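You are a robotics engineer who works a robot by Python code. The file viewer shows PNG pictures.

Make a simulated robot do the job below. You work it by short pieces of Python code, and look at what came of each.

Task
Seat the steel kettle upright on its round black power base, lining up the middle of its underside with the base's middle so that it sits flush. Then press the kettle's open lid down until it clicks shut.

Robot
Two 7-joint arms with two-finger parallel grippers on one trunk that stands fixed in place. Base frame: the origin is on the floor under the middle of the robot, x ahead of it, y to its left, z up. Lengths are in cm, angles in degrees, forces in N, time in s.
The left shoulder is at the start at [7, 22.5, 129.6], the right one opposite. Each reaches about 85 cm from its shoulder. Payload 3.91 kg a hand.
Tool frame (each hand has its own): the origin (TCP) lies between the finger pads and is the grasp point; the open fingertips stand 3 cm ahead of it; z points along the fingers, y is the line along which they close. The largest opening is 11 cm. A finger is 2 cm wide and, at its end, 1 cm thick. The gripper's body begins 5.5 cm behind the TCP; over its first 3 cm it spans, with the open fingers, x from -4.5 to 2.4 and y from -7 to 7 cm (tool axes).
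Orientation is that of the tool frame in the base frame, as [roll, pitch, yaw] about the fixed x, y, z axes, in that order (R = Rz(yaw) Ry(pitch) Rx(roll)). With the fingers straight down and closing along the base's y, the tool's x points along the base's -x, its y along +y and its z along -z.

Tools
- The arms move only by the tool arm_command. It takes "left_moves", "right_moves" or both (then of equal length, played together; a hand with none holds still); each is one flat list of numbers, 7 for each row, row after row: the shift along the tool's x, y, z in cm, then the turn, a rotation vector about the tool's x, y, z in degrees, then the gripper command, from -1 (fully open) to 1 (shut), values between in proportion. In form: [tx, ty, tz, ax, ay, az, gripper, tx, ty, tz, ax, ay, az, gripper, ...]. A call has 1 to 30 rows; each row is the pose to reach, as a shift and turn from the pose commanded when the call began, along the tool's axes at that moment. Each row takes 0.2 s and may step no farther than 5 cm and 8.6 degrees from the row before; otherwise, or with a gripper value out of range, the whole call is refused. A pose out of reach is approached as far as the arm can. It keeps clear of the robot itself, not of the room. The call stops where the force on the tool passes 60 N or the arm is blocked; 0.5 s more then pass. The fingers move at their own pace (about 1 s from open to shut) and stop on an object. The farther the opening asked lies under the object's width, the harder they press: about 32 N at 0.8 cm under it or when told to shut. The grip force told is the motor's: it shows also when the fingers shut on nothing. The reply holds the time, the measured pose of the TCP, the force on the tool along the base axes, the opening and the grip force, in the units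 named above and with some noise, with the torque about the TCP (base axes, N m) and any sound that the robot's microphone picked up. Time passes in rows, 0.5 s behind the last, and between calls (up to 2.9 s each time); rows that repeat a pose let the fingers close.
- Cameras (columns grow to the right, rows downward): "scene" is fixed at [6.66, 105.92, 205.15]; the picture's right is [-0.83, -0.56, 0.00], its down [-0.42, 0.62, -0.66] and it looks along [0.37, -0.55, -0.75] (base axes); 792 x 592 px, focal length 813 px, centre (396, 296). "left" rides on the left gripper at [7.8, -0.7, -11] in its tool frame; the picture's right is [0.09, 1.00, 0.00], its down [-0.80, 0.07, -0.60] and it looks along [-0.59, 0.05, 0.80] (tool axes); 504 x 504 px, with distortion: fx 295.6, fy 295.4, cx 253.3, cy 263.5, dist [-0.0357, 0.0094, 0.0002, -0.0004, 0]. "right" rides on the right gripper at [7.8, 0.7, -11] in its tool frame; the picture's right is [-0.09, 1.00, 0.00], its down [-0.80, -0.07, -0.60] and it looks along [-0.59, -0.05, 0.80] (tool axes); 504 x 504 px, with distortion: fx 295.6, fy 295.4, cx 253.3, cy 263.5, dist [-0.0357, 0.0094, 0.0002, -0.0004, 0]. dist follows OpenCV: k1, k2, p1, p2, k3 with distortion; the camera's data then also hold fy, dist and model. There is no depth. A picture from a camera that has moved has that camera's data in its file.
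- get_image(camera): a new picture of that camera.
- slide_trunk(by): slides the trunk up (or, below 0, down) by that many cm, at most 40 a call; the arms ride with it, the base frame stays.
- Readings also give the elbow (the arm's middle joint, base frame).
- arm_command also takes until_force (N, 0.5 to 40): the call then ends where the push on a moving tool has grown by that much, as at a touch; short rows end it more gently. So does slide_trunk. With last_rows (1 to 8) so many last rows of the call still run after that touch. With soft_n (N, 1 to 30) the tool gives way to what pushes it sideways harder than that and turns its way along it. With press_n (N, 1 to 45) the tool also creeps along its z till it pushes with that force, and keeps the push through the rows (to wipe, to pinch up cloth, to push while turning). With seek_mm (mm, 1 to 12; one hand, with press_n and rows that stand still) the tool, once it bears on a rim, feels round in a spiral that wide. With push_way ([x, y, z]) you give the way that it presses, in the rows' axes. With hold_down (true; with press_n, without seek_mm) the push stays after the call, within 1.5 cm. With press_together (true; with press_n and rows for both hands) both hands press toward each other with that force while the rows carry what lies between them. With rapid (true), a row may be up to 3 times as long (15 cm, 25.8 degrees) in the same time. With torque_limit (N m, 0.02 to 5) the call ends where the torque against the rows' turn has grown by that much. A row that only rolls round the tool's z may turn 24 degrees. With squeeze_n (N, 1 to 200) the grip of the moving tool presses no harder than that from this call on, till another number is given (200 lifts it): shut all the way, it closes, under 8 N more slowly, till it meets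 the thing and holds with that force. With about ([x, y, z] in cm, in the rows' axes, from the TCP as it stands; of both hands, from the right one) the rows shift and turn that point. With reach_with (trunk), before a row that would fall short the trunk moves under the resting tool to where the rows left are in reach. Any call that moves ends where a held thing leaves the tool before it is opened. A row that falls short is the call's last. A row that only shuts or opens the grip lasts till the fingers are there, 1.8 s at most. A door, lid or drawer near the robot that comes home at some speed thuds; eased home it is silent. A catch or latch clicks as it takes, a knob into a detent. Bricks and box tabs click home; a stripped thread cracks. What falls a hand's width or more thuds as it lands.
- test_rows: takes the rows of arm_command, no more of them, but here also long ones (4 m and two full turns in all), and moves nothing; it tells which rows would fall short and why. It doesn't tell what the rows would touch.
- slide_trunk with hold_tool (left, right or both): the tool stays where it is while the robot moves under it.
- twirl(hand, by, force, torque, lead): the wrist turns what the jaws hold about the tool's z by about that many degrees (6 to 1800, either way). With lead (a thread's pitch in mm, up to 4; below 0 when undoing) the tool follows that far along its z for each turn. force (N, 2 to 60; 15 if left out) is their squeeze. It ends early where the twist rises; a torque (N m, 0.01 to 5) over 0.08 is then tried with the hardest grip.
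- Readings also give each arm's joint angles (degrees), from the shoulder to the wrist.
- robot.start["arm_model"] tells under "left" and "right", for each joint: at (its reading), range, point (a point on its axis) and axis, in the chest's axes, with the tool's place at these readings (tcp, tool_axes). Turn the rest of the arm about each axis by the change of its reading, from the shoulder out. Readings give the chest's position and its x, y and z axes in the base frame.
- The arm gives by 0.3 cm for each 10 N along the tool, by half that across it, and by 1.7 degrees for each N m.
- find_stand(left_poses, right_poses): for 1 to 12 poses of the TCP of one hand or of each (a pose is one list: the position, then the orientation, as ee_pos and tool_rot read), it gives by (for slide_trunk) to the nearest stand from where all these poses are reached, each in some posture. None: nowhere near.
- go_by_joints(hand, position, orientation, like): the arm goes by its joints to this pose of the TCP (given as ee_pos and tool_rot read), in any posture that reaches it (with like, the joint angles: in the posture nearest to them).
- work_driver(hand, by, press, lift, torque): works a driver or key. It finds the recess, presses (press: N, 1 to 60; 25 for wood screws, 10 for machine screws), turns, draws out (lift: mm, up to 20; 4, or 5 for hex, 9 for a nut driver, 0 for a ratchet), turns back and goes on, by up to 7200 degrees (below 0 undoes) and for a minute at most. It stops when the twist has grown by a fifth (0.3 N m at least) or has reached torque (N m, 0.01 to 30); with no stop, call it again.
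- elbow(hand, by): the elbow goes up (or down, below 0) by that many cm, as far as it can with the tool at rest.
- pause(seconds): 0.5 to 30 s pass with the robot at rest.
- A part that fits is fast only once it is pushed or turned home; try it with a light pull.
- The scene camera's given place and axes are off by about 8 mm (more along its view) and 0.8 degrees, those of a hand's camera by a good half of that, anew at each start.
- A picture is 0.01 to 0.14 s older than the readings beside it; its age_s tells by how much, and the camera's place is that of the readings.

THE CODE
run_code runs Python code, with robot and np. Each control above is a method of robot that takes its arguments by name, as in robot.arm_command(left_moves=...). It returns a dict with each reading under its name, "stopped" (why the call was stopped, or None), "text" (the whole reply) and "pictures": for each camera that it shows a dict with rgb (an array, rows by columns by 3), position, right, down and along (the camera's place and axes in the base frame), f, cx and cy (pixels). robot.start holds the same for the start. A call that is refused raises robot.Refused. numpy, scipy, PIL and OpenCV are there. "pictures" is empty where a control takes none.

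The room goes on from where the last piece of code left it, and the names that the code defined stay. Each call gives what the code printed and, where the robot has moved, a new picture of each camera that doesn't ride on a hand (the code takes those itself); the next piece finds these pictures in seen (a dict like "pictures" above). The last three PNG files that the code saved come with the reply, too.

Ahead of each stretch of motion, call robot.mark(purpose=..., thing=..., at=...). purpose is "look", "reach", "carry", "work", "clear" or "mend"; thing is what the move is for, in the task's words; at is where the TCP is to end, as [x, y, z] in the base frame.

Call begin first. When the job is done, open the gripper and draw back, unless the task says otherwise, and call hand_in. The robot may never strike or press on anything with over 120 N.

Request:
begin()

```text
The code runs in /workdir/runs/start0.
t: 0.0
left_ee_pos: [19.43, 58.94, 121.56]
left_tool_rot: [-179.9, -0.1, -180.0]
left_force: [-0.2, 0.0, -0.3]
left_moment: [0.01, 0.0, -0.02]
left_opening: 10.98
left_finger_force: 0.1
left_joint angles: [164.6, 6.8, 98.6, 113.0, 25.7, 55.1, 120.3]
left_elbow: [15.14, 27.78, 158.01]
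right_ee_pos: [37.53, 0.76, 130.53]
right_tool_rot: [-179.9, -0.1, 180.0]
right_force: [0.2, -0.3, -1.0]
right_moment: [-0.01, 0.01, 0.01]
right_opening: 11.01
right_finger_force: 0.2
right_joint angles: [146.3, 11.2, -102.4, 97.1, -83.7, 54.5, 172.8]
right_elbow: [24.0, -26.5, 154.33]
trunk travel left (down, up): [-79.1, 14.9]
chest position: [0.25, 0.24, 129.66]
chest axes: [[1.0, 0.0, -0.0027], [0.0, 1.0, -0.0017], [0.0027, 0.0017, 1.0]]
at 0 s; pictures: scene
```

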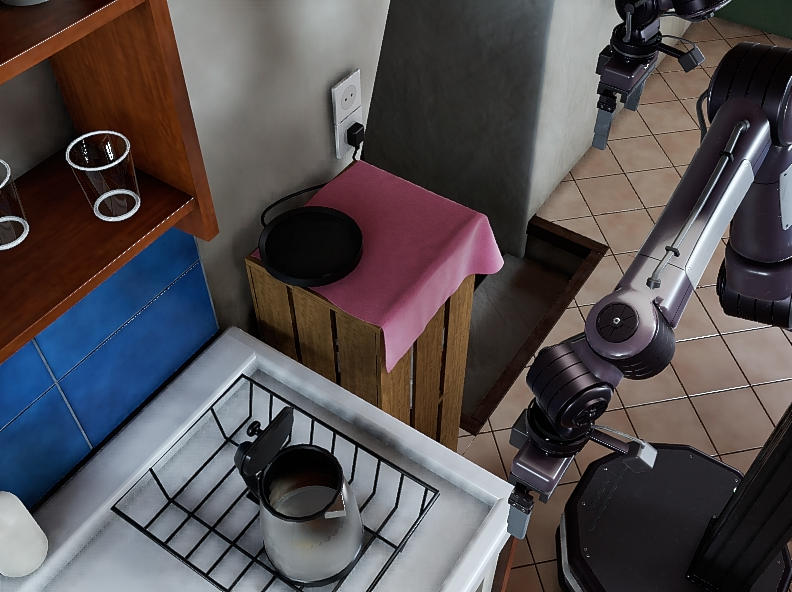

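```python
from PIL import Image
import cv2, json
print(robot.start.keys())
print(robot.start['arm_model'])
P={}
for c in ['scene','left','right']:
    r=robot.get_image(camera=c)
    p=r['pictures'][c]; P[c]=p
    print(c,{k:v for k,v in p.items() if k!='rgb'})
    im=Image.fromarray(p['rgb']); im=im.resize((im.width*2,im.height*2),Image.LANCZOS); im.save(f'{c}.png')
```

```text
dict_keys(['stopped', 'text', 't', 'left_ee_pos', 'left_tool_rot', 'left_force', 'left_moment', 'left_opening', 'left_finger_force', 'left_joint angles', 'left_elbow', 'right_ee_pos', 'right_tool_rot', 'right_force', 'right_moment', 'right_opening', 'right_finger_force', 'right_joint angles', 'right_elbow', 'trunk travel left (down, up)', 'chest position', 'chest axes', 'pictures', 'arm_model'])
{'left': {'at': [164.57, 6.77, 98.57, 113.03, 25.68, 55.15, 120.33], 'range': [[-66.0, 170.0], [-23.0, 147.0], [-147.0, 147.0], [2.0, 144.0], [-84.0, 84.0], [-115.0, 115.0], [-172.0, 172.0]], 'point': [[6.66, 15.27, 0.06], [6.66, 22.27, 0.08], [9.01, 23.32, 8.7], [14.73, 27.73, 28.52], [15.35, 53.17, 15.55], [18.47, 58.5, 11.29], [18.5, 58.51, 5.79]], 'axis': [[0.0, -1.0, -0.0017], [-0.9647, -0.0005, 0.2634], [-0.2616, -0.1163, -0.9581], [-0.9585, 0.1475, 0.2438], [-0.285, -0.4913, -0.8231], [-0.8631, 0.505, -0.0026], [-0.0044, -0.0024, 1.0]], 'slides': [False, False, False, False, False, False, False], 'tcp': [18.56, 58.54, -7.71], 'tool_axes': [[-1.0, 0.0, -0.0044], [-0.0001, 1.0, 0.0024], [0.0044, 0.0024, -1.0]]}, 'right': {'at': [146.29, 11.16, -102.38, 97.1, -83.69, 54.46, 172.78], 'range': [[-66.0, 170.0], [-23.0, 147.0], [-147.0, 147.0], [2.0, 144.0], [-84.0, 84.0], [-115.0, 115.0], [-172.0, 172.0]], 'point': [[6.66, -15.73, 0.01], [6.66, -22.73, 0.0], [11.54, -24.48, 7.35], [23.49, -26.66, 24.6],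 [30.74, 0.98, 24.5], [36.81, 0.22, 20.17], [36.83, 0.23, 14.67]], 'axis': [[0.0, -1.0, -0.0017], [0.8334, 0.001, -0.5527], [0.5423, -0.195, 0.8173], [-0.791, 0.2093, 0.5748], [0.5731, -0.0751, 0.816], [0.1257, 0.9921, 0.003], [0.0044, 0.0025, -1.0]], 'slides': [False, False, False, False, False, False, False], 'tcp': [36.89, 0.27, 1.17], 'tool_axes': [[-1.0, 0.0, -0.0044], [0.0, 1.0, 0.0025], [0.0044, 0.0025, -1.0]]}}
scene {'position': array([  6.66, 105.92, 205.15]), 'right': array([-0.8268, -0.5625,  0.    ]), 'down': array([-0.4206,  0.6182, -0.6641]), 'along': array([ 0.3735, -0.5491, -0.7477]), 'f': 813.3, 'cx': 396.0, 'cy': 296.0, 'age_s': 0.05}
left {'position': array([ 11.34,  58.33, 132.53]), 'right': array([-0.087 ,  0.9962, -0.0013]), 'down': array([0.8019, 0.0709, 0.5933]), 'along': array([ 0.5911,  0.0505, -0.805 ]), 'f': 295.6, 'cx': 253.3, 'cy': 263.5, 'fy': 295.4, 'dist': array([-0.0357,  0.0094,  0.0002, -0.0004,  0.    ]), 'model': 'radial', 'age_s': 0.041}
right {'position': array([ 29.74,   1.35, 141.5 ]), 'right': array([ 0.0889,  0.996 , -0.0015]), 'down': array([ 0.8022, -0.0707,  0.5928]), 'along': array([ 0.5904, -0.0539, -0.8053]), 'f': 295.6, 'cx': 253.3, 'cy': 263.5, 'fy': 295.4, 'dist': array([-0.0357,  0.0094,  0.0002, -0.0004,  0.    ]), 'model': 'radial', 'age_s': 0.024}
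at 0 s; pictures: scene.png, left.png, right.png
```

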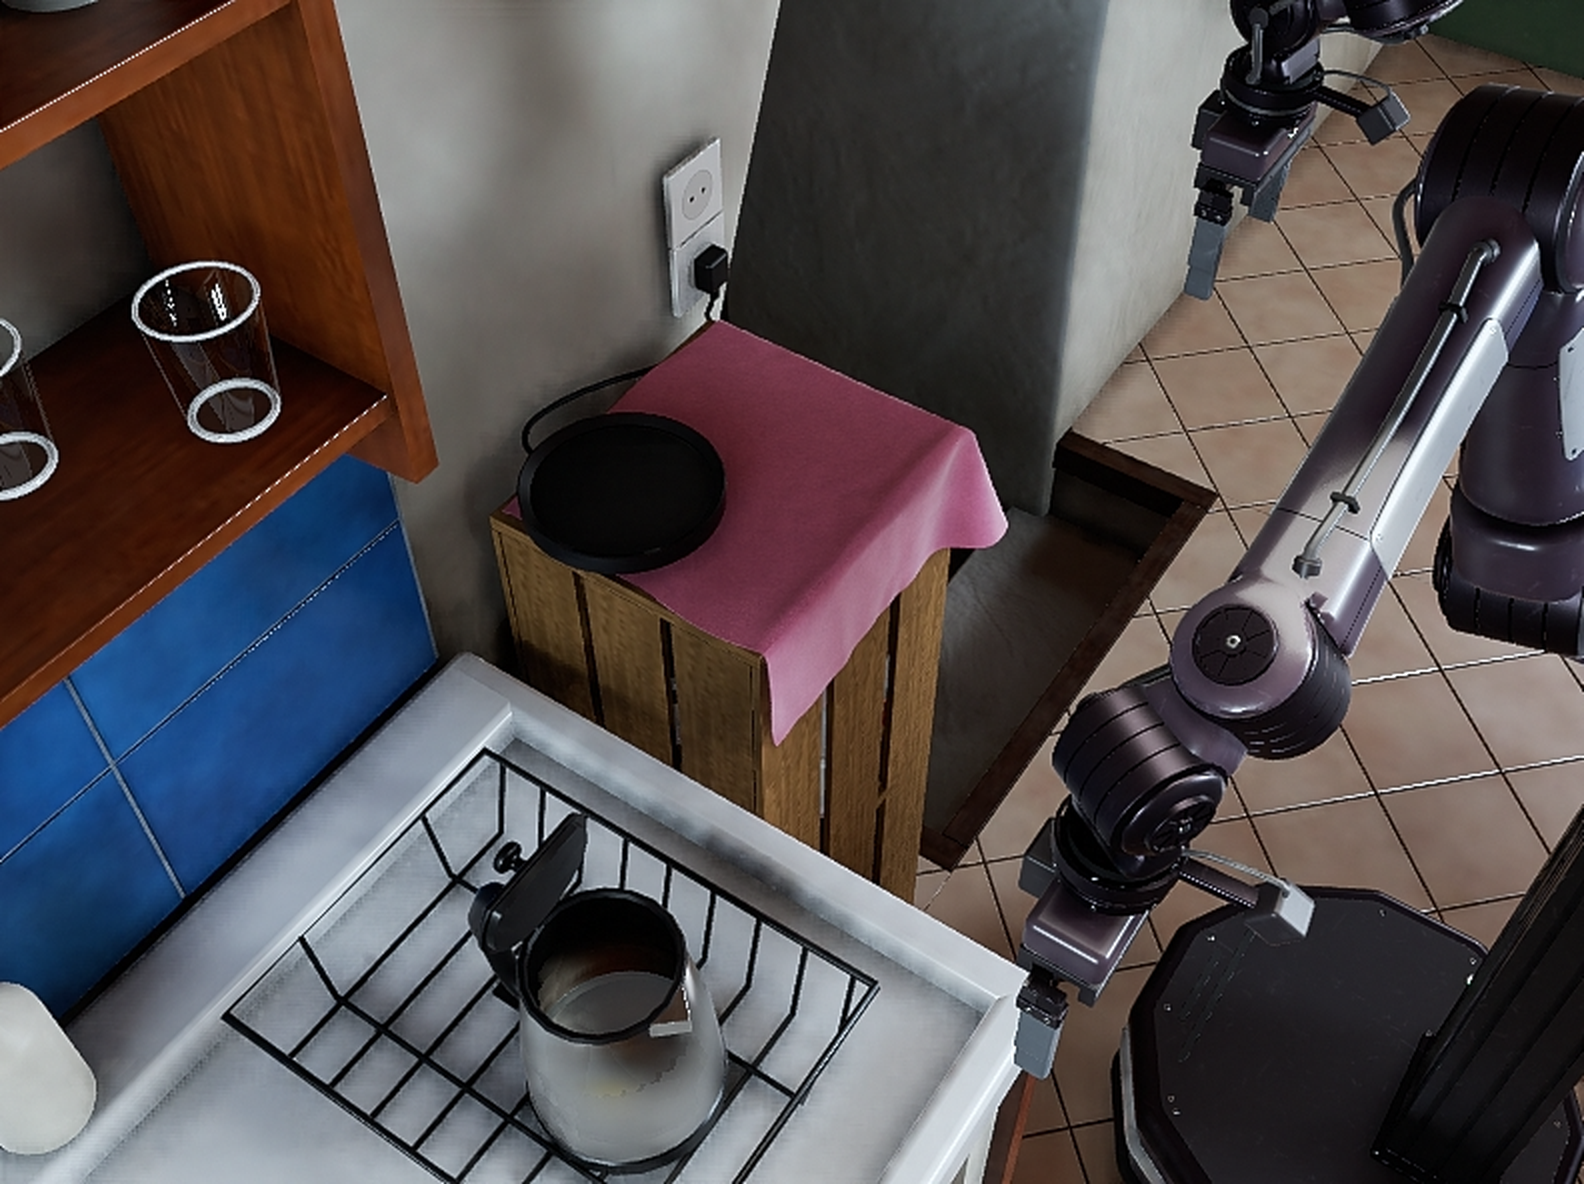

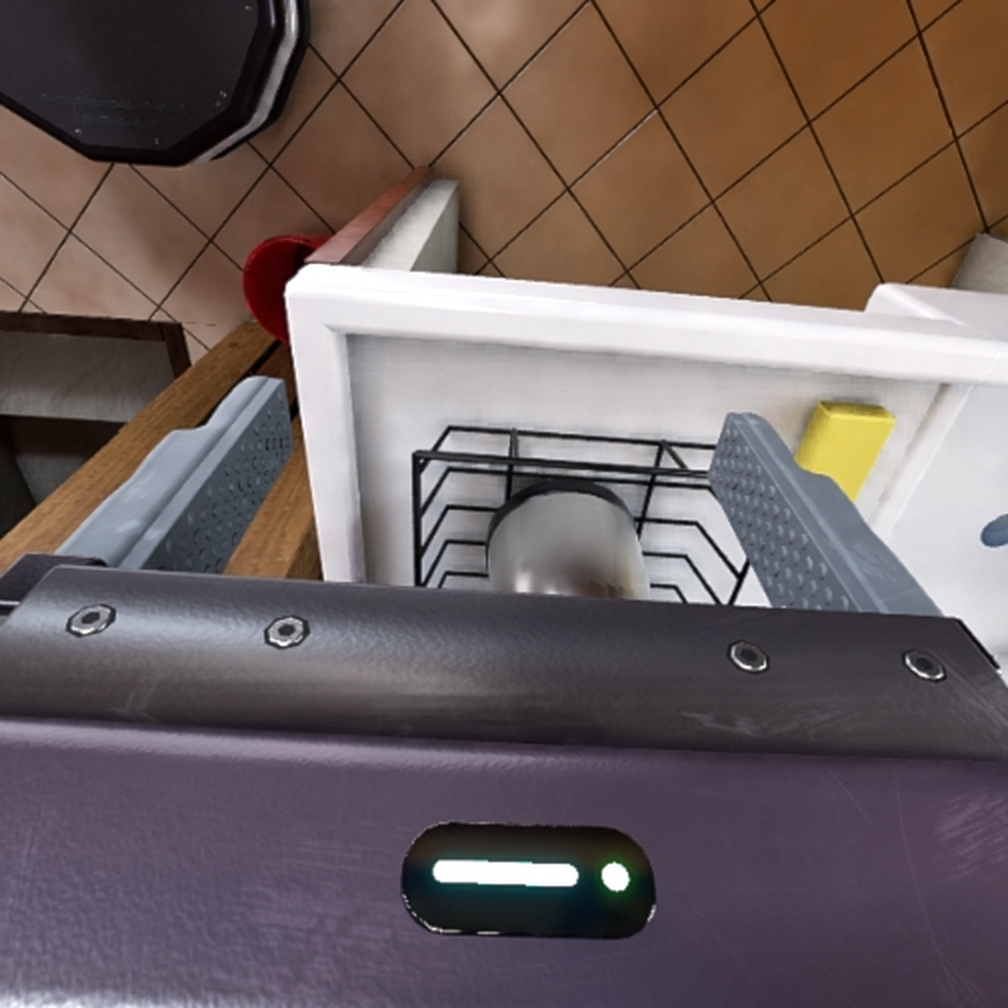

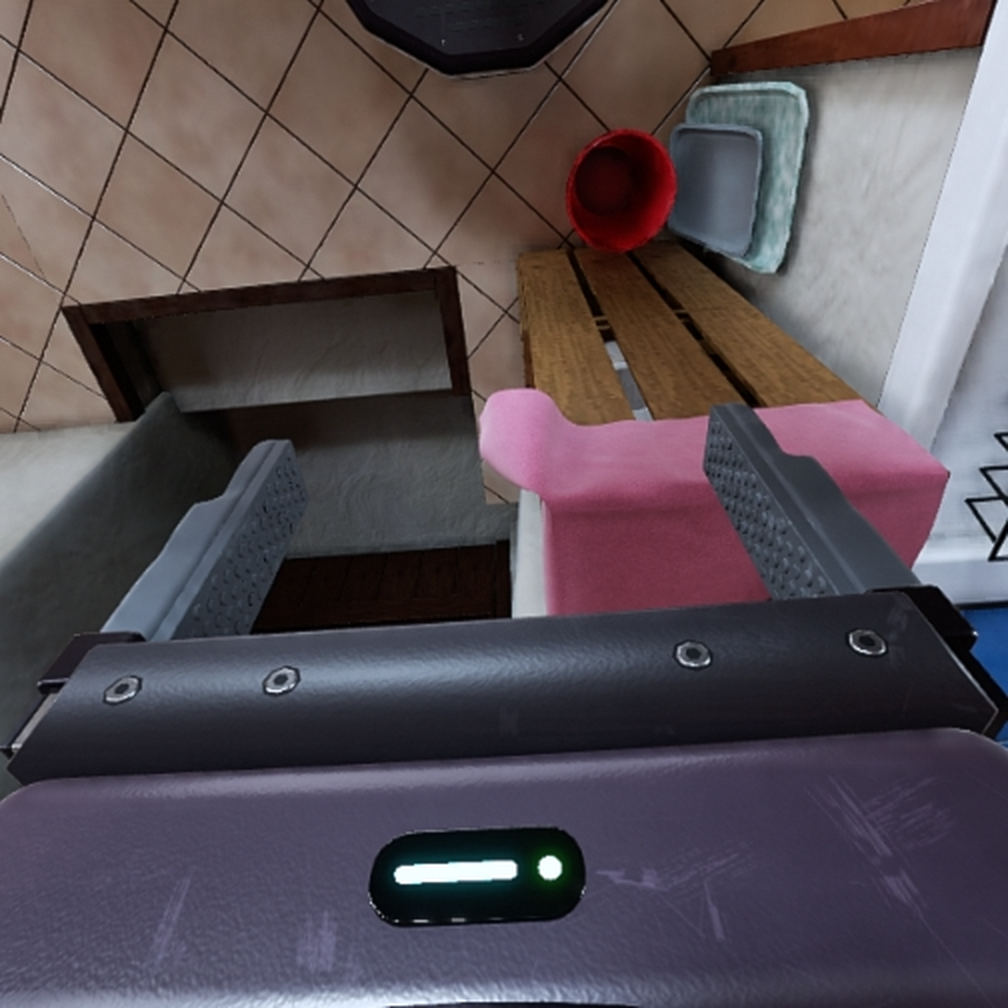

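```python
from scipy.spatial.transform import Rotation as Rot
def crop(p,box,s,name,gamma=1.0,grid=True):
    a=p['rgb'] if isinstance(p,dict) else p
    x0,y0,x1,y1=box
    c=a[y0:y1,x0:x1].astype(float)/255
    c=(c**gamma*255).astype(np.uint8)
    c=cv2.resize(c,None,fx=s,fy=s,interpolation=cv2.INTER_CUBIC)
    c=np.ascontiguousarray(c)
    if grid:
        st=10 if s>=6 else 20
        for x in range((x0//st+1)*st,x1,st):
            X=int((x-x0+0.5)*s); cv2.line(c,(X,0),(X,8),(255,255,0),1); cv2.putText(c,str(x),(X-12,20),0,0.35,(255,255,0),1)
        for y in range((y0//st+1)*st,y1,st):
            Y=int((y-y0+0.5)*s); cv2.line(c,(0,Y),(8,Y),(255,255,0),1); cv2.putText(c,str(y),(10,Y+4),0,0.35,(255,255,0),1)
    Image.fromarray(c).save(name)
    return c
def avg(cam,n=8):
    ps=[robot.get_image(camera=cam)['pictures'][cam] for i in range(n)]
    p=dict(ps[-1]); p['rgb']=np.mean([q['rgb'].astype(float) for q in ps],0)
    return p
S0=avg('scene',10)
crop(S0,(215,390,385,592),6,'k.png',0.6)
crop(S0,(235,175,385,305),7,'b.png',0.45)
def ray(p,u,v):
    if 'dist' in p:
        K=np.array([[p['f'],0,p['cx']],[0,p['fy'],p['cy']],[0,0,1]])
        x,y=cv2.undistortPoints(np.array([[[u,v]]],float),K,np.array(p['dist']))[0,0]
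    else:
        x,y=(u-p['cx'])/p['f'],(v-p['cy'])/p['f']
    d=p['along']+x*p['right']+y*p['down']
    return np.array(p['position'],float),d/np.linalg.norm(d)
def atz(p,u,v,z):
    o,d=ray(p,u,v); return o+d*(z-o[2])/d[2]
def proj(p,X):
    X=np.atleast_2d(X)-p['position']
    x=X@p['right']/(X@p['along']); y=X@p['down']/(X@p['along'])
    if 'dist' in p:
        k1,k2,p1,p2,k3=p['dist']; r2=x*x+y*y; k=1+k1*r2+k2*r2*r2
        x,y=x*k+2*p1*x*y+p2*(r2+2*x*x), y*k+p1*(r2+2*y*y)+2*p2*x*y
    return np.c_[p['cx']+p['f']*x,p['cy']+p.get('fy',p['f'])*y]
def tri(*obs):
    A=np.zeros((3,3));b=np.zeros(3);rs=[ray(*o) for o in obs]
    for o,d in rs:
        M=np.eye(3)-np.outer(d,d);A+=M;b+=M@o
    X=np.linalg.solve(A,b)
    return X,[round(float(np.linalg.norm(np.cross(X-o,d))),2) for o,d in rs]
np.set_printoptions(precision=2,suppress=True)
print('rack corner',tri((S0,439,493),(P['left'],208,227)))
print('cloth corner',tri((S0,382,327),(P['right'],474,236)))
print('cloth corner2',tri((S0,486,216),(P['right'],272,250)))
```

```text
rack corner (array([34.63, 53.05, 92.59]), [0.35, 0.35])
cloth corner (array([57.54, 35.57, 99.88]), [0.23, 0.23])
cloth corner2 (array([ 57.  ,   2.04, 100.05]), [0.5, 0.5])
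at 0 s; pictures: k.png, b.png
```

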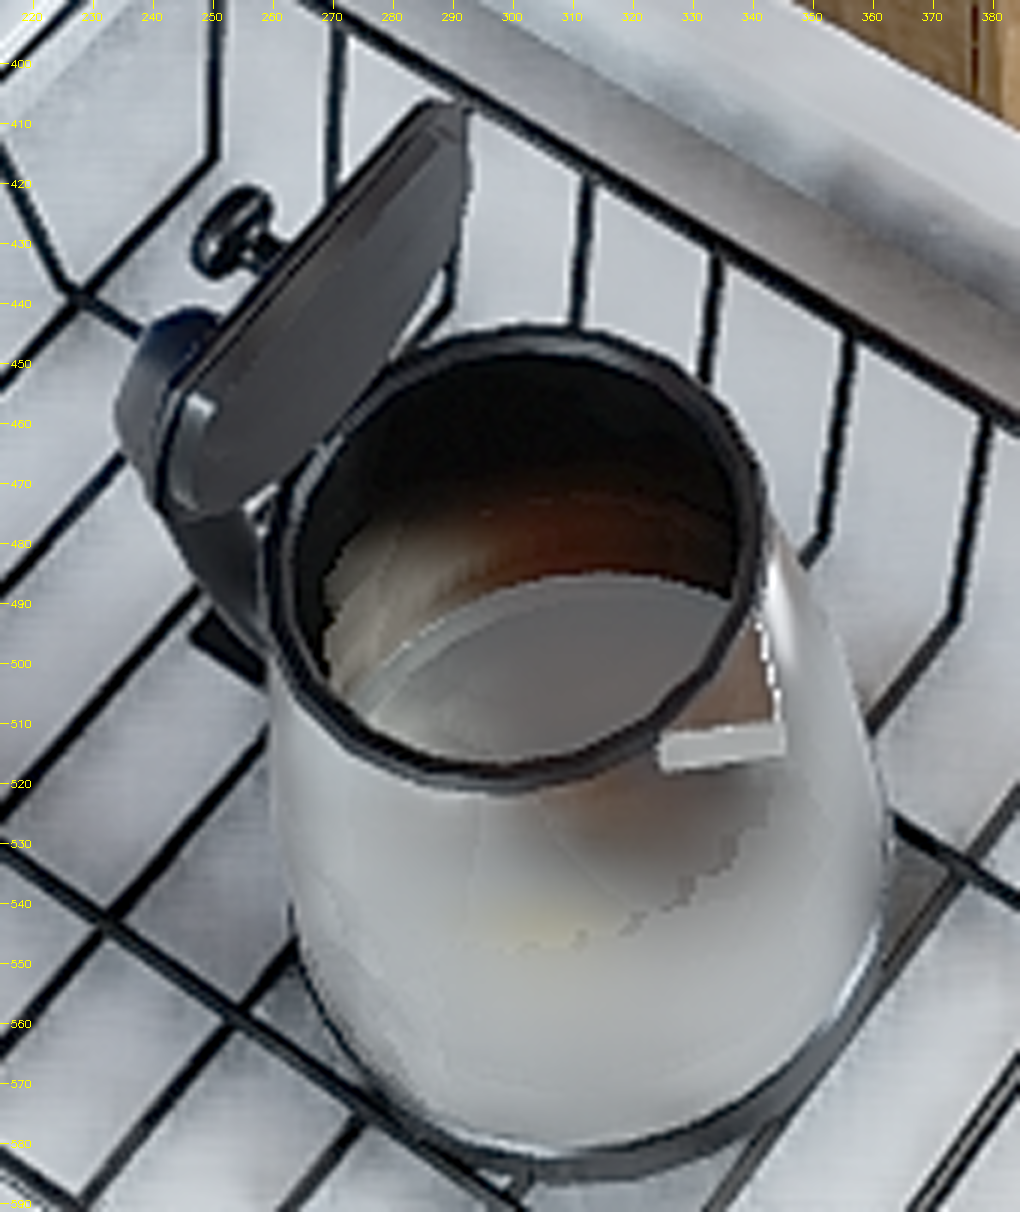

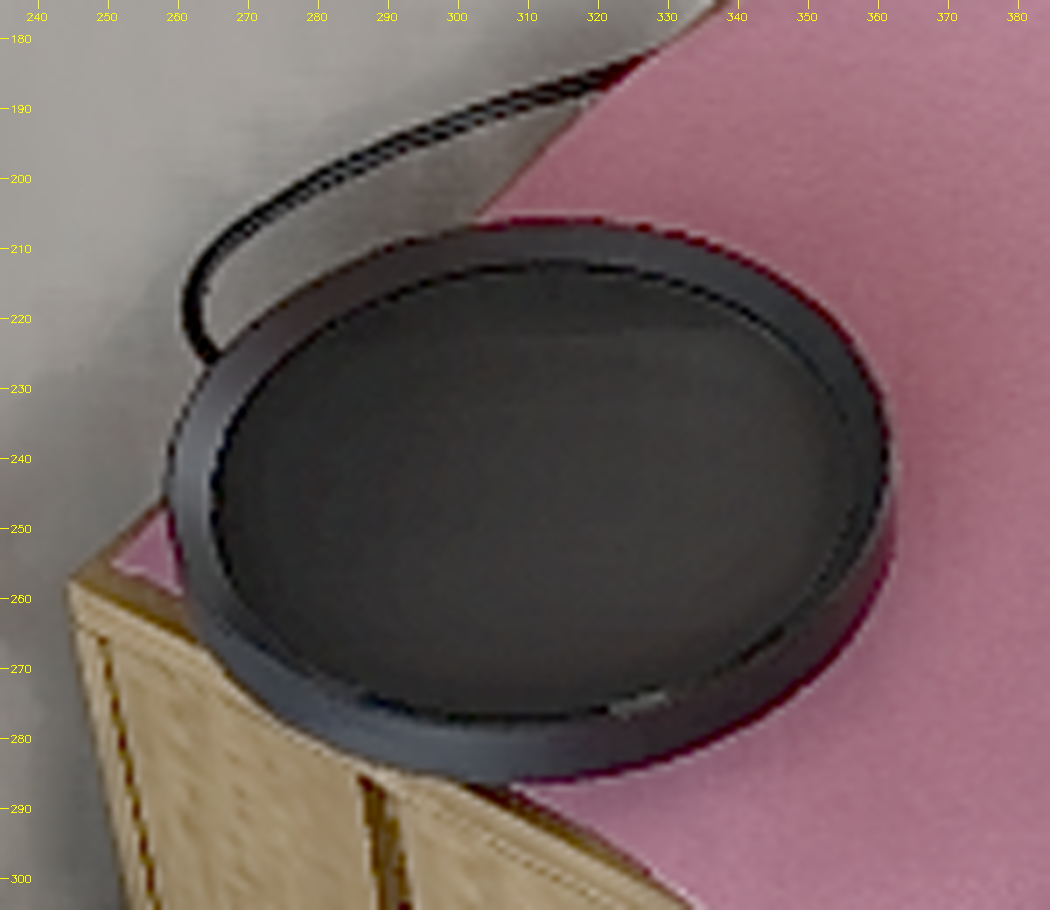

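```python
L0=avg('left',8); R0=avg('right',8)
crop(L0,(190,195,390,315),6,'l.png',0.7)
for z in (100,102,103):
    print(z,[atz(S0,u,v,z) for u,v in [(258.5,245),(362,240),(313,206),(310,242),(245,258),(357,160)]])
for z in (86,88,90):
    print(z,[atz(S0,u,v,z) for u,v in [(263,542),(361.5,548),(312,586)]], [atz(L0,u,v,z) for u,v in [(244,268),(281,238),(320,270)]])
for z in (102,104,106,108):
    print(z,[atz(S0,u,v,z) for u,v in [(259,487),(342,477),(305,443.5),(297,522),(300.5,482.5),(345,514)]])
print([atz(S0,u,v,92.6) for u,v in [(439,493),(244,375),(112,509)]])
crop(S0,(0,0,260,380),3,'sh.png',0.6)
```

```text
100 [array([ 87.03,  32.53, 100.  ]), array([ 72.12,  20.82, 100.  ]), array([ 85.33,  18.57, 100.  ]), array([ 79.72,  26.61, 100.  ]), array([ 86.87,  36.44, 100.  ]), array([ 86.51,   2.61, 100.  ])]
102 [array([ 85.5 ,  33.93, 102.  ]), array([ 70.88,  22.43, 102.  ]), array([ 83.83,  20.23, 102.  ]), array([ 78.33,  28.12, 102.  ]), array([ 85.34,  37.76, 102.  ]), array([ 84.99,   4.58, 102.  ])]
103 [array([ 84.74,  34.63, 103.  ]), array([ 70.26,  23.24, 103.  ]), array([ 83.09,  21.06, 103.  ]), array([ 77.63,  28.88, 103.  ]), array([ 84.58,  38.42, 103.  ]), array([ 84.23,   5.56, 103.  ])]
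86 [array([54.58, 71.99, 86.  ]), array([41.43, 64.22, 86.  ]), array([44.05, 73.17, 86.  ])] [array([46.77, 59.51, 86.  ]), array([39.25, 65.82, 86.  ]), array([45.94, 74.62, 86.  ])]
88 [array([53.77, 72.56, 88.  ]), array([40.85, 64.92, 88.  ]), array([43.42, 73.72, 88.  ])] [array([45.25, 59.46, 88.  ]), array([38.05, 65.5 , 88.  ]), array([44.45, 73.92, 88.  ])]
90 [array([52.97, 73.13, 90.  ]), array([40.26, 65.62, 90.  ]), array([42.79, 74.27, 90.  ])] [array([43.72, 59.41, 90.  ]), array([36.85, 65.17, 90.  ]), array([42.97, 73.22, 90.  ])]
102 [array([ 53.92,  70.63, 102.  ]), array([ 45.22,  62.82, 102.  ]), array([ 52.97,  61.48, 102.  ]), array([ 46.19,  71.75, 102.  ]), array([ 49.54,  66.8 , 102.  ]), array([ 41.49,  67.13, 102.  ])]
104 [array([ 53.  ,  71.31, 104.  ]), array([ 44.48,  63.66, 104.  ]), array([ 52.07,  62.34, 104.  ]), array([ 45.42,  72.41, 104.  ]), array([ 48.71,  67.56, 104.  ]), array([ 40.82,  67.88, 104.  ])]
106 [array([ 52.08,  72.  , 106.  ]), array([ 43.73,  64.49, 106.  ]), array([ 51.17,  63.2 , 106.  ]), array([ 44.66,  73.07, 106.  ]), array([ 47.88,  68.32, 106.  ]), array([ 40.14,  68.63, 106.  ])]
108 [array([ 51.17,  72.68, 108.  ]), array([ 42.98,  65.33, 108.  ]), array([ 50.27,  64.06, 108.  ]), array([ 43.89,  73.74, 108.  ]), array([ 47.05,  69.08, 108.  ]), array([ 39.47,  69.39, 108.  ])]
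[array([34.89, 52.76, 92.6 ]), array([74.17, 52.72, 92.6 ]), array([74.08, 82.62, 92.6 ])]
at 0 s; pictures: l.png, sh.png
```

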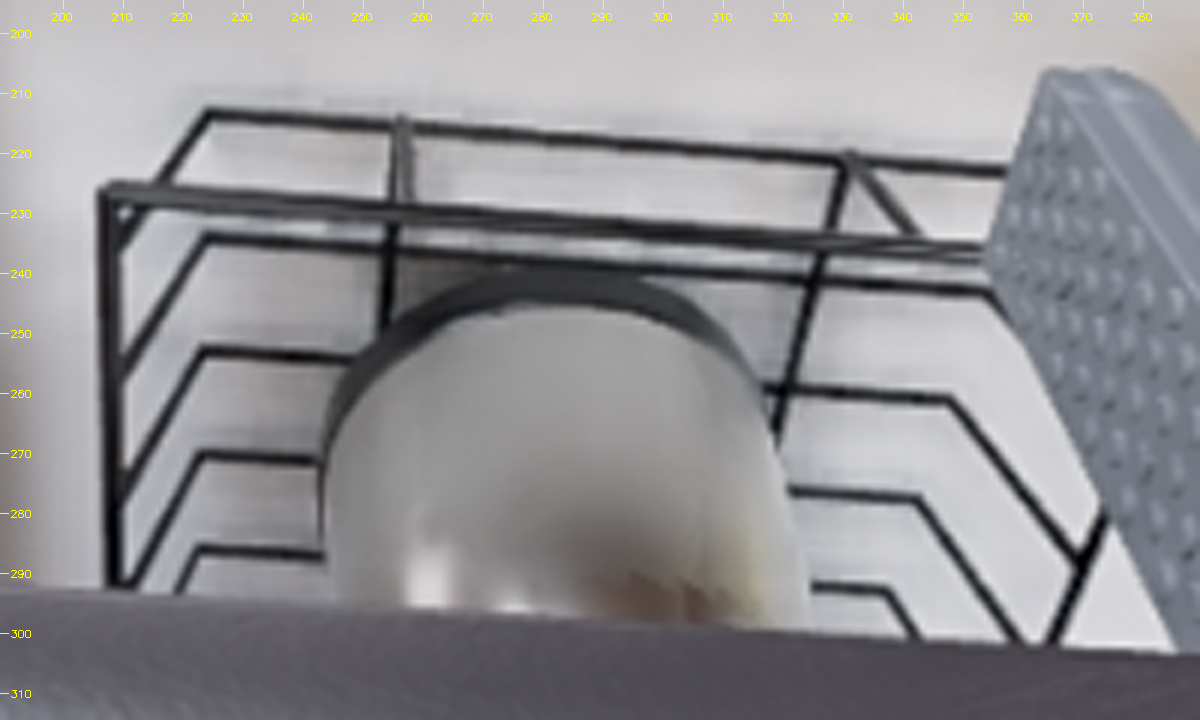

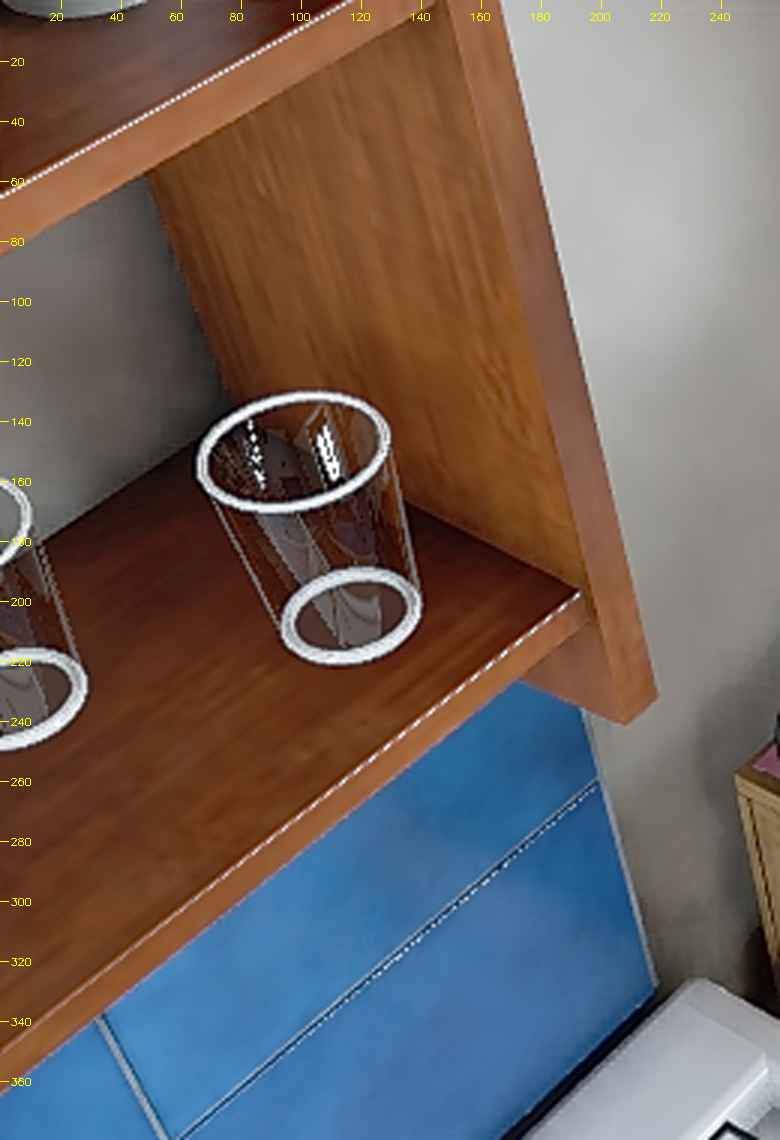

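```python
from scipy.optimize import least_squares
def circ(c,r,n=360):
    t=np.linspace(0,2*np.pi,n,endpoint=False); return np.c_[c[0]+r*np.cos(t),c[1]+r*np.sin(t),np.full(n,c[2])]
def fitz(p,pts,z):
    Q=np.array([atz(p,u,v,z) for u,v in pts])[:,:2]
    s=least_squares(lambda a:np.linalg.norm(Q-a[:2],axis=1)-a[2],[*Q.mean(0),6]); return s.x,np.abs(s.fun).max()
def cp(box,s,pts): return [(box[0]+x/s-0.5,box[1]+y/s-0.5) for x,y in pts]
top=cp((215,390),6,[(535,324),(660,350),(745,430),(768,520),(740,650),(620,765),(495,793),(350,750),(275,660),(264,580),(290,480),(400,355)])
bot=cp((215,390),6,[(290,910),(310,1010),(380,1110),(470,1165),(580,1183),(700,1158),(800,1095),(865,1000),(885,900)])
inner=cp((215,390),6,[(365,705),(400,655),(470,603),(540,580),(610,572),(680,580),(730,600)])
botL=cp((190,195),6,[(320,450),(340,380),(400,318),(470,282),(550,267),(630,277),(700,315),(750,370),(778,440)])
for z in (84,85,86,87,88): print(z,fitz(S0,bot,z),fitz(L0,botL,z))
for z in (102,103,104,105,106): print(z,fitz(S0,top,z))
for z in (86,88,90,92): 
    Q=np.array([atz(S0,u,v,z) for u,v in inner])[:,:2]
    s=least_squares(lambda a:np.linalg.norm(Q-a[:2],axis=1)-a[2],[48,67,7]); print('inner',z,s.x)
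def atx(p,u,v,x):
    o,d=ray(p,u,v); return o+d*(x-o[0])/d[0]
def aty(p,u,v,y):
    o,d=ray(p,u,v); return o+d*(y-o[1])/d[1]
print('sink back',atz(S0,218,330,88),atz(S0,232,327,89))
c=atx(S0,76,140,89); print('shelf back',c, aty(S0,193,198,c[1]), aty(S0,208,240,c[1]))
print('sink corner',tri((S0,513,485),(L0,146,139)))
for y in (66,67): print('handle',aty(S0,240,448,y),'knob',aty(S0,252,427,y),'switch',aty(S0,248,494,y),'spout',aty(S0,345,513,y+1),'lidtop',aty(S0,262,430,y))

AM=robot.start['arm_model']
def fk(q,hand='left'):
    m=AM[hand]; R=np.eye(3); t=np.zeros(3); pts=[]
    for i in range(7):
        a=np.array(m['axis'][i]);a/=np.linalg.norm(a); p=np.array(m['point'][i])
        pts.append(R@p+t)
        Ri=Rot.from_rotvec(a*np.radians(q[i]-m['at'][i])).as_matrix()
        t=t+R@(p-Ri@p); R=R@Ri
    return R@np.array(m['tcp'])+t, R@np.array(m['tool_axes']).T, np.array(pts)
p=np.array(AM['left']['point']); print(np.linalg.norm(p[3]-p[1]),np.linalg.norm(p[5]-p[3]))
for e in (2,10,20,30,45): 
    q=list(AM['left']['at']); q[3]=e; pts=fk(q)[2]; print(e,np.linalg.norm(pts[5]-pts[1]))
```

```text
84 (array([49.28, 66.46,  7.81]), np.float64(0.10845551275189536)) (array([48.57, 67.17,  7.87]), np.float64(0.1606272706318581))
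85 (array([48.93, 66.78,  7.74]), np.float64(0.1075602960392219)) (array([47.8 , 66.99,  7.71]), np.float64(0.15731741542558542))
86 (array([48.57, 67.11,  7.68]), np.float64(0.10666507934951674)) (array([47.03, 66.8 ,  7.55]), np.float64(0.15400756018594564))
87 (array([48.22, 67.43,  7.62]), np.float64(0.10576986253388032)) (array([46.27, 66.62,  7.38]), np.float64(0.1506977051133198))
88 (array([47.87, 67.76,  7.55]), np.float64(0.10487464578541861)) (array([45.5 , 66.44,  7.22]), np.float64(0.14738784992790066))
102 (array([49.64, 66.6 ,  6.06]), np.float64(0.20188364198233089))
103 (array([49.23, 66.98,  6.  ]), np.float64(0.1999264568697372))
104 (array([48.81, 67.36,  5.94]), np.float64(0.19796927179704316))
105 (array([48.39, 67.74,  5.88]), np.float64(0.19601208670527281))
106 (array([47.98, 68.12,  5.82]), np.float64(0.19405490167900386))
inner 86 [50.08 65.31  6.84]
inner 88 [49.35 65.99  6.73]
inner 90 [48.62 66.67  6.61]
inner 92 [47.89 67.36  6.5 ]
sink back [87.77 45.47 88.  ] [85.42 44.   89.  ]
shelf back [ 89.    58.77 139.62] [ 68.19  58.77 140.  ] [ 67.29  58.77 133.45]
sink corner (array([26.05, 41.55, 83.85]), [1.84, 1.84])
handle [62.25 66.   98.28] knob [ 58.24  66.   107.65] switch [63.47 66.   82.61] spout [ 41.59  67.   101.97] lidtop [ 56.25  66.   108.65]
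handle [ 60.85  67.   100.96] knob [ 56.95  67.   110.09] switch [62.05 67.   85.67] spout [ 40.69  68.   104.62] lidtop [ 55.    67.   111.07]
30.06276933351284 35.46340931157071
2 65.39398415557993
10 65.43647758435552
20 65.04540381927633
30 64.16381852521299
45 61.937866071288525
at 0 s; pictures: none, as the robot has not moved
```

```python
from scipy.spatial.transform import Slerp
from scipy.interpolate import PchipInterpolator, CubicSpline
def Rm(rpy): return Rot.from_euler('xyz',rpy,degrees=True).as_matrix()
def rpy(R): return Rot.from_matrix(R).as_euler('xyz',degrees=True)
def ori(az,p,roll=0):
    a,p=np.radians([az,p]); z=np.array([np.cos(a)*np.cos(p),np.sin(a)*np.cos(p),-np.sin(p)]); x=np.array([np.cos(a)*np.sin(p),np.sin(a)*np.sin(p),np.cos(p)])
    return np.c_[x,np.cross(z,x),z]@Rot.from_euler('z',roll,degrees=True).as_matrix()
def gcmd(w): return float(np.clip(1-2*w/11,-1,1))
cur={'p':np.array(robot.start['left_ee_pos']),'R':Rm(robot.start['left_tool_rot']),'g':-1.0}
def path(wps,step=3.5,ang=7.0,start=None,ease=True):
    s0=start or cur
    ps=np.array([s0['p']]+[w[0] for w in wps],float); Rs=Rot.from_matrix([s0['R']]+[w[1] for w in wps]); gs=np.array([s0['g']]+[w[2] for w in wps])
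    d=[max(np.linalg.norm(ps[i+1]-ps[i])/step,np.degrees((Rs[i].inv()*Rs[i+1]).magnitude())/ang,0.3) for i in range(len(wps))]
    T=np.r_[0,np.cumsum(d)]; f=PchipInterpolator(T,ps); sl=Slerp(T,Rs)
    n=int(np.ceil(T[-1]))
    w=np.ones(n)
    if ease and n>=2: w=np.r_[0.35,0.7,np.ones(n-2),0.7,0.3]
    ts=np.minimum(np.cumsum(w)/w.sum()*T[-1],T[-1])
    return [(f(t),sl(t).as_matrix(),float(np.interp(t,T,gs))) for t in ts]
def rows(poses,start=None):
    s0=start or cur; out=[]
    for p,R,g in poses:
        out+=[*(s0['R'].T@(np.array(p)-s0['p'])),*np.degrees(Rot.from_matrix(s0['R'].T@R).as_rotvec()),g]
    return [float(x) for x in out]
def show(r):
    print('\n'.join(l for l in r['text'].split('\n') if not l.startswith(('right_','chest axes'))))
def run(poses,**k):
    global last
    r=robot.arm_command(left_moves=rows(poses),**k); last=r; show(r)
    if r['stopped'] is None and not any(x in k for x in ('press_n','soft_n')):
        cur.update(p=np.array(poses[-1][0],float),R=poses[-1][1],g=poses[-1][2])
    else:
        cur.update(p=np.array(r['left_ee_pos']),R=Rm(r['left_tool_rot']),g=poses[-1][2])
    return r
def pose(p,R): return [float(x) for x in (*p,*rpy(R))]
for ps in ([pose((60,66,97),ori(88,20))],[pose((60,66,97),ori(88,20)),pose((75,17,114),ori(-18,20)),pose((78,28,127),ori(0,50))]):
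    print(robot.find_stand(left_poses=ps)['text'])
pl=path([((40,54,122),ori(125,50),-0.5),((59,52,113),ori(88,20),gcmd(5))])
print(len(pl)); print(robot.test_rows(left_moves=rows(pl))['text'])
```

```text
by: -20.0
by: None
19
every row is in reach
at 0 s; pictures: scene
```

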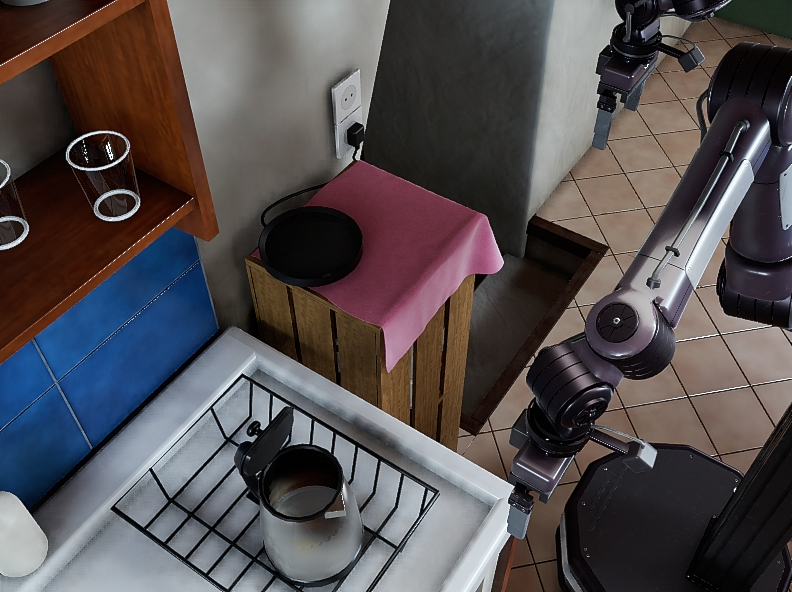

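```python
g=pose((60,66,97),ori(88,20))
for nm,ps in dict(seat=[pose((75,17,114),ori(-18,20))],seat2=[pose((72.7,18,114),ori(-30,20))],lid=[pose((78,28,127),ori(0,50))],lid2=[pose((77,28,126),ori(-10,35))],gs=[g,pose((75,17,114),ori(-18,20))],gl=[g,pose((77,28,126),ori(-10,35))],g2=[pose((60,66,98),ori(88,25))],g3=[pose((59,65.5,97),ori(84,20))]).items():
    print(nm,robot.find_stand(left_poses=ps)['text'])
pl=path([((40,54,122),ori(125,50),-0.5),((59,52,113),ori(88,20),gcmd(5)),((60,66,107),ori(88,20),gcmd(5))])
print(len(pl)); print(robot.test_rows(left_moves=rows(pl))['text'])
pl=path([((40,54,122),ori(125,50),-0.5),((59,52,103),ori(88,20),gcmd(5)),((60,66,97),ori(88,20),gcmd(5))])
print(len(pl)); print(robot.test_rows(left_moves=rows(pl))['text'])
chest=np.array(robot.start['chest position'])
def ik(p,R,q0,ch,w=0.002):
    lo,hi=np.array(AM['left']['range']).T
    def f(q):
        t,Rr,_=fk(q); return np.r_[t+ch-p,20*Rot.from_matrix(Rr@R.T).as_rotvec(),w*(q-q0)]
    s=least_squares(f,np.clip(q0,lo+.1,hi-.1),bounds=(lo,hi)); return s.x,np.linalg.norm(s.fun[:6])
q=np.array(AM['left']['at'])
for p,R,g_ in path([((40,54,122),ori(125,50),-0.5),((59,52,116),ori(88,20),gcmd(5)),((60,66,110),ori(88,20),gcmd(5)),((60,60,130),ori(80,20),0),((75,17,131),ori(-18,20),0)],ease=False,step=5,ang=10):
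    q,e=ik(p,R,q,chest); print(p,q.round(),round(e,2),fk(q)[2][3]+chest)
```

```text
seat by: 0.0
seat2 by: 0.0
lid by: 10.0
lid2 by: 0.0
gs by: -20.0
gl by: -10.0
g2 by: -20.0
g3 by: -20.0
23
every row is in reach
24
every row is in reach
[ 21.99  58.06 121.73] [158.   3. 104. 113.  25.  54. 119.] 0.0 [ 18.38  26.18 157.28]
[ 24.73  57.23 121.84] [153.  -1. 108. 112.  25.  54. 116.] 0.0 [ 21.17  23.88 156.17]
[ 27.63  56.45 121.92] [147.  -5. 111. 111.  25.  54. 114.] 0.0 [ 23.61  21.6  154.72]
[ 30.68  55.73 121.97] [142.  -9. 114. 109.  24.  54. 111.] 0.0 [ 25.72  19.42 152.99]
[ 33.87  55.06 121.99] [137. -13. 116. 106.  24.  55. 109.] 0.0 [ 27.52  17.43 151.03]
[ 37.17  54.45 122.  ] [133. -16. 117. 102.  23.  55. 106.] 0.0 [ 29.06  15.68 148.89]
[ 40.61  53.91 121.99] [127. -20. 117.  98.  22.  55. 102.] 0.0 [ 30.31  14.04 146.61]
[ 45.    53.36 121.44] [123. -23. 118.  95.  17.  52. 100.] 0.0 [ 31.21  12.39 144.27]
[ 50.04  52.81 120.27] [120. -23. 125.  89.   3.  50.  92.] 0.0 [ 31.98  12.28 142.81]
[ 54.72  52.35 118.73] [114. -23. 127.  83.  -6.  47.  87.] 0.0 [ 33.19  12.25 140.14]
[ 58.04  52.06 117.05] [109. -23. 129.  79. -15.  42.  81.] 0.0 [ 34.03  12.22 137.65]
[ 59.19  52.49 115.37] [105. -23. 129.  78. -19.  36.  79.] 0.0 [ 34.51  12.22 135.79]
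[ 59.64  57.62 112.93] [100. -15. 127.  71. -19.  34.  79.] 0.0 [ 36.08  16.33 133.6 ]
[ 59.93  63.9  110.69] [ 94.  -5. 125.  61. -17.  32.  78.] 0.0 [ 36.95  21.71 130.87]
[ 60.    65.97 110.18] [ 93.  -1. 124.  57. -17.  32.  78.] 0.0 [ 36.96  23.51 130.07]
[ 60.    65.28 114.04] [ 98.  -4. 123.  63. -15.  29.  76.] 0.0 [ 36.8   21.9  132.96]
[ 60.    63.87 120.66] [106.  -9. 121.  70. -11.  28.  72.] 0.0 [ 35.91  19.66 137.15]
[ 60.    62.03 126.99] [113. -13. 119.  74.  -8.  29.  68.] 0.0 [ 34.51  17.59 140.62]
[ 60.    60.03 130.  ] [117. -16. 119.  77.  -6.  29.  66.] 0.0 [ 33.39  15.8  142.3 ]
[ 60.19  57.79 130.21] [121. -21. 120.  86.  -2.  17.  63.] 0.0 [ 31.94  13.5  143.76]
[ 60.73  55.05 130.39] [127. -23. 125.  93.  -0.   7.  58.] 0.0 [ 30.1   12.28 145.91]
[ 61.62  51.82 130.54] [134. -23. 132.  98.   0.  -1.  50.] 0.0 [ 27.97  12.14 148.52]
[ 62.82  48.11 130.67] [140. -23. 136. 101.   4.  -8.  43.] 0.0 [ 26.24  12.04 150.25]
[ 64.3   43.96 130.78] [143. -23. 139. 103.   9. -13.  36.] 0.0 [ 24.97  11.96 151.33]
[ 66.03  39.37 130.86] [145. -23. 142. 103.  15. -16.  31.] 0.0 [ 24.24  11.9  151.89]
[ 68.    34.36 130.93] [145. -23. 144. 101.  22. -19.  25.] 0.0 [ 24.09  11.85 151.99]
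[ 70.17  28.95 130.97] [144. -23. 145.  97.  28. -20.  21.] 0.0 [ 24.51  11.86 151.66]
[ 72.51  23.16 130.99] [142. -22. 147.  91.  34. -20.  18.] 0.0 [ 25.5   12.02 150.91]
[ 75.  17. 131.] [137. -23. 147.  81.  39. -19.  17.] 0.0 [ 27.15  12.01 149.33]
at 0 s; pictures: scene
```

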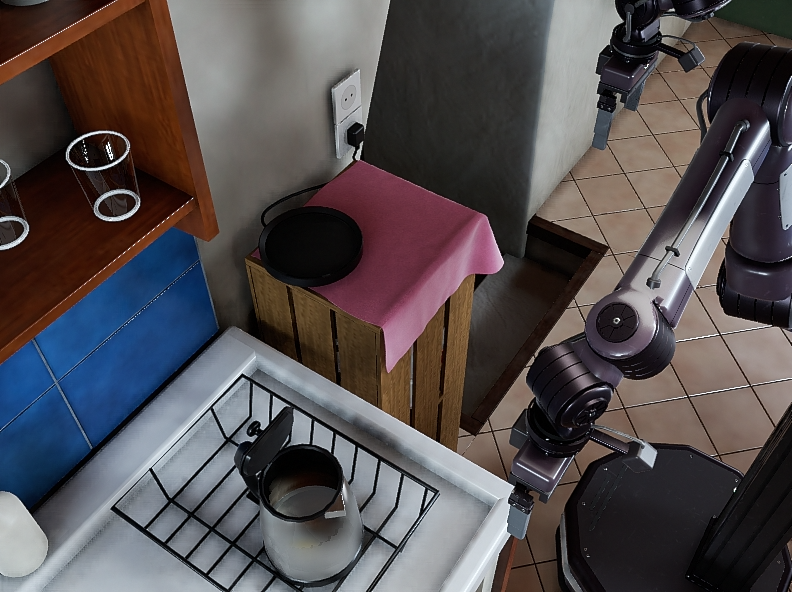

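```python
robot.mark(purpose='reach',thing='steel kettle',at=[59.5,52,104])
r=robot.slide_trunk(by=-10); show(r)
cur['p']=cur['p']+[0,0,-10]
pl=path([((40,52.5,111),ori(125,50),-0.5),((59.5,52,104),ori(88,20),gcmd(6))])
t=robot.test_rows(left_moves=rows(pl))['text']; print(t)
if 'every row' in t:
    r=run(pl)
    L1=avg('left',6); S1=avg('scene',6)
    crop(L1,(0,0,504,330),3,'l.png',0.7)
```

```text
t: 1.8
left_ee_pos: [19.13, 58.93, 111.64]
left_tool_rot: [-179.9, -0.1, -180.0]
left_force: [0.0, -0.4, -0.6]
left_moment: [0.02, -0.02, -0.01]
left_opening: 10.98
left_finger_force: 0.1
left_joint angles: [164.6, 6.7, 98.5, 113.0, 25.8, 55.3, 120.4]
left_elbow: [15.32, 27.95, 148.13]
trunk travel left (down, up): [-69.1, 24.9]
chest position: [0.22, 0.19, 119.55]
every row is in reach
t: 8.2
left_ee_pos: [59.29, 52.02, 104.22]
left_tool_rot: [179.5, -70.2, 88.6]
left_force: [0.2, -0.1, -0.9]
left_moment: [-0.01, 0.03, -0.01]
left_opening: 6.0
left_finger_force: 0.2
left_joint angles: [109.5, -18.5, 141.8, 77.8, -34.3, 32.3, 70.5]
left_elbow: [34.73, 14.35, 127.81]
left joints allow a turn about the tool's z of: [0.0, -100.0]
trunk travel left (down, up): [-69.1, 24.9]
chest position: [0.6, -0.0, 119.53]
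at 8 s; pictures: scene, l.png
```

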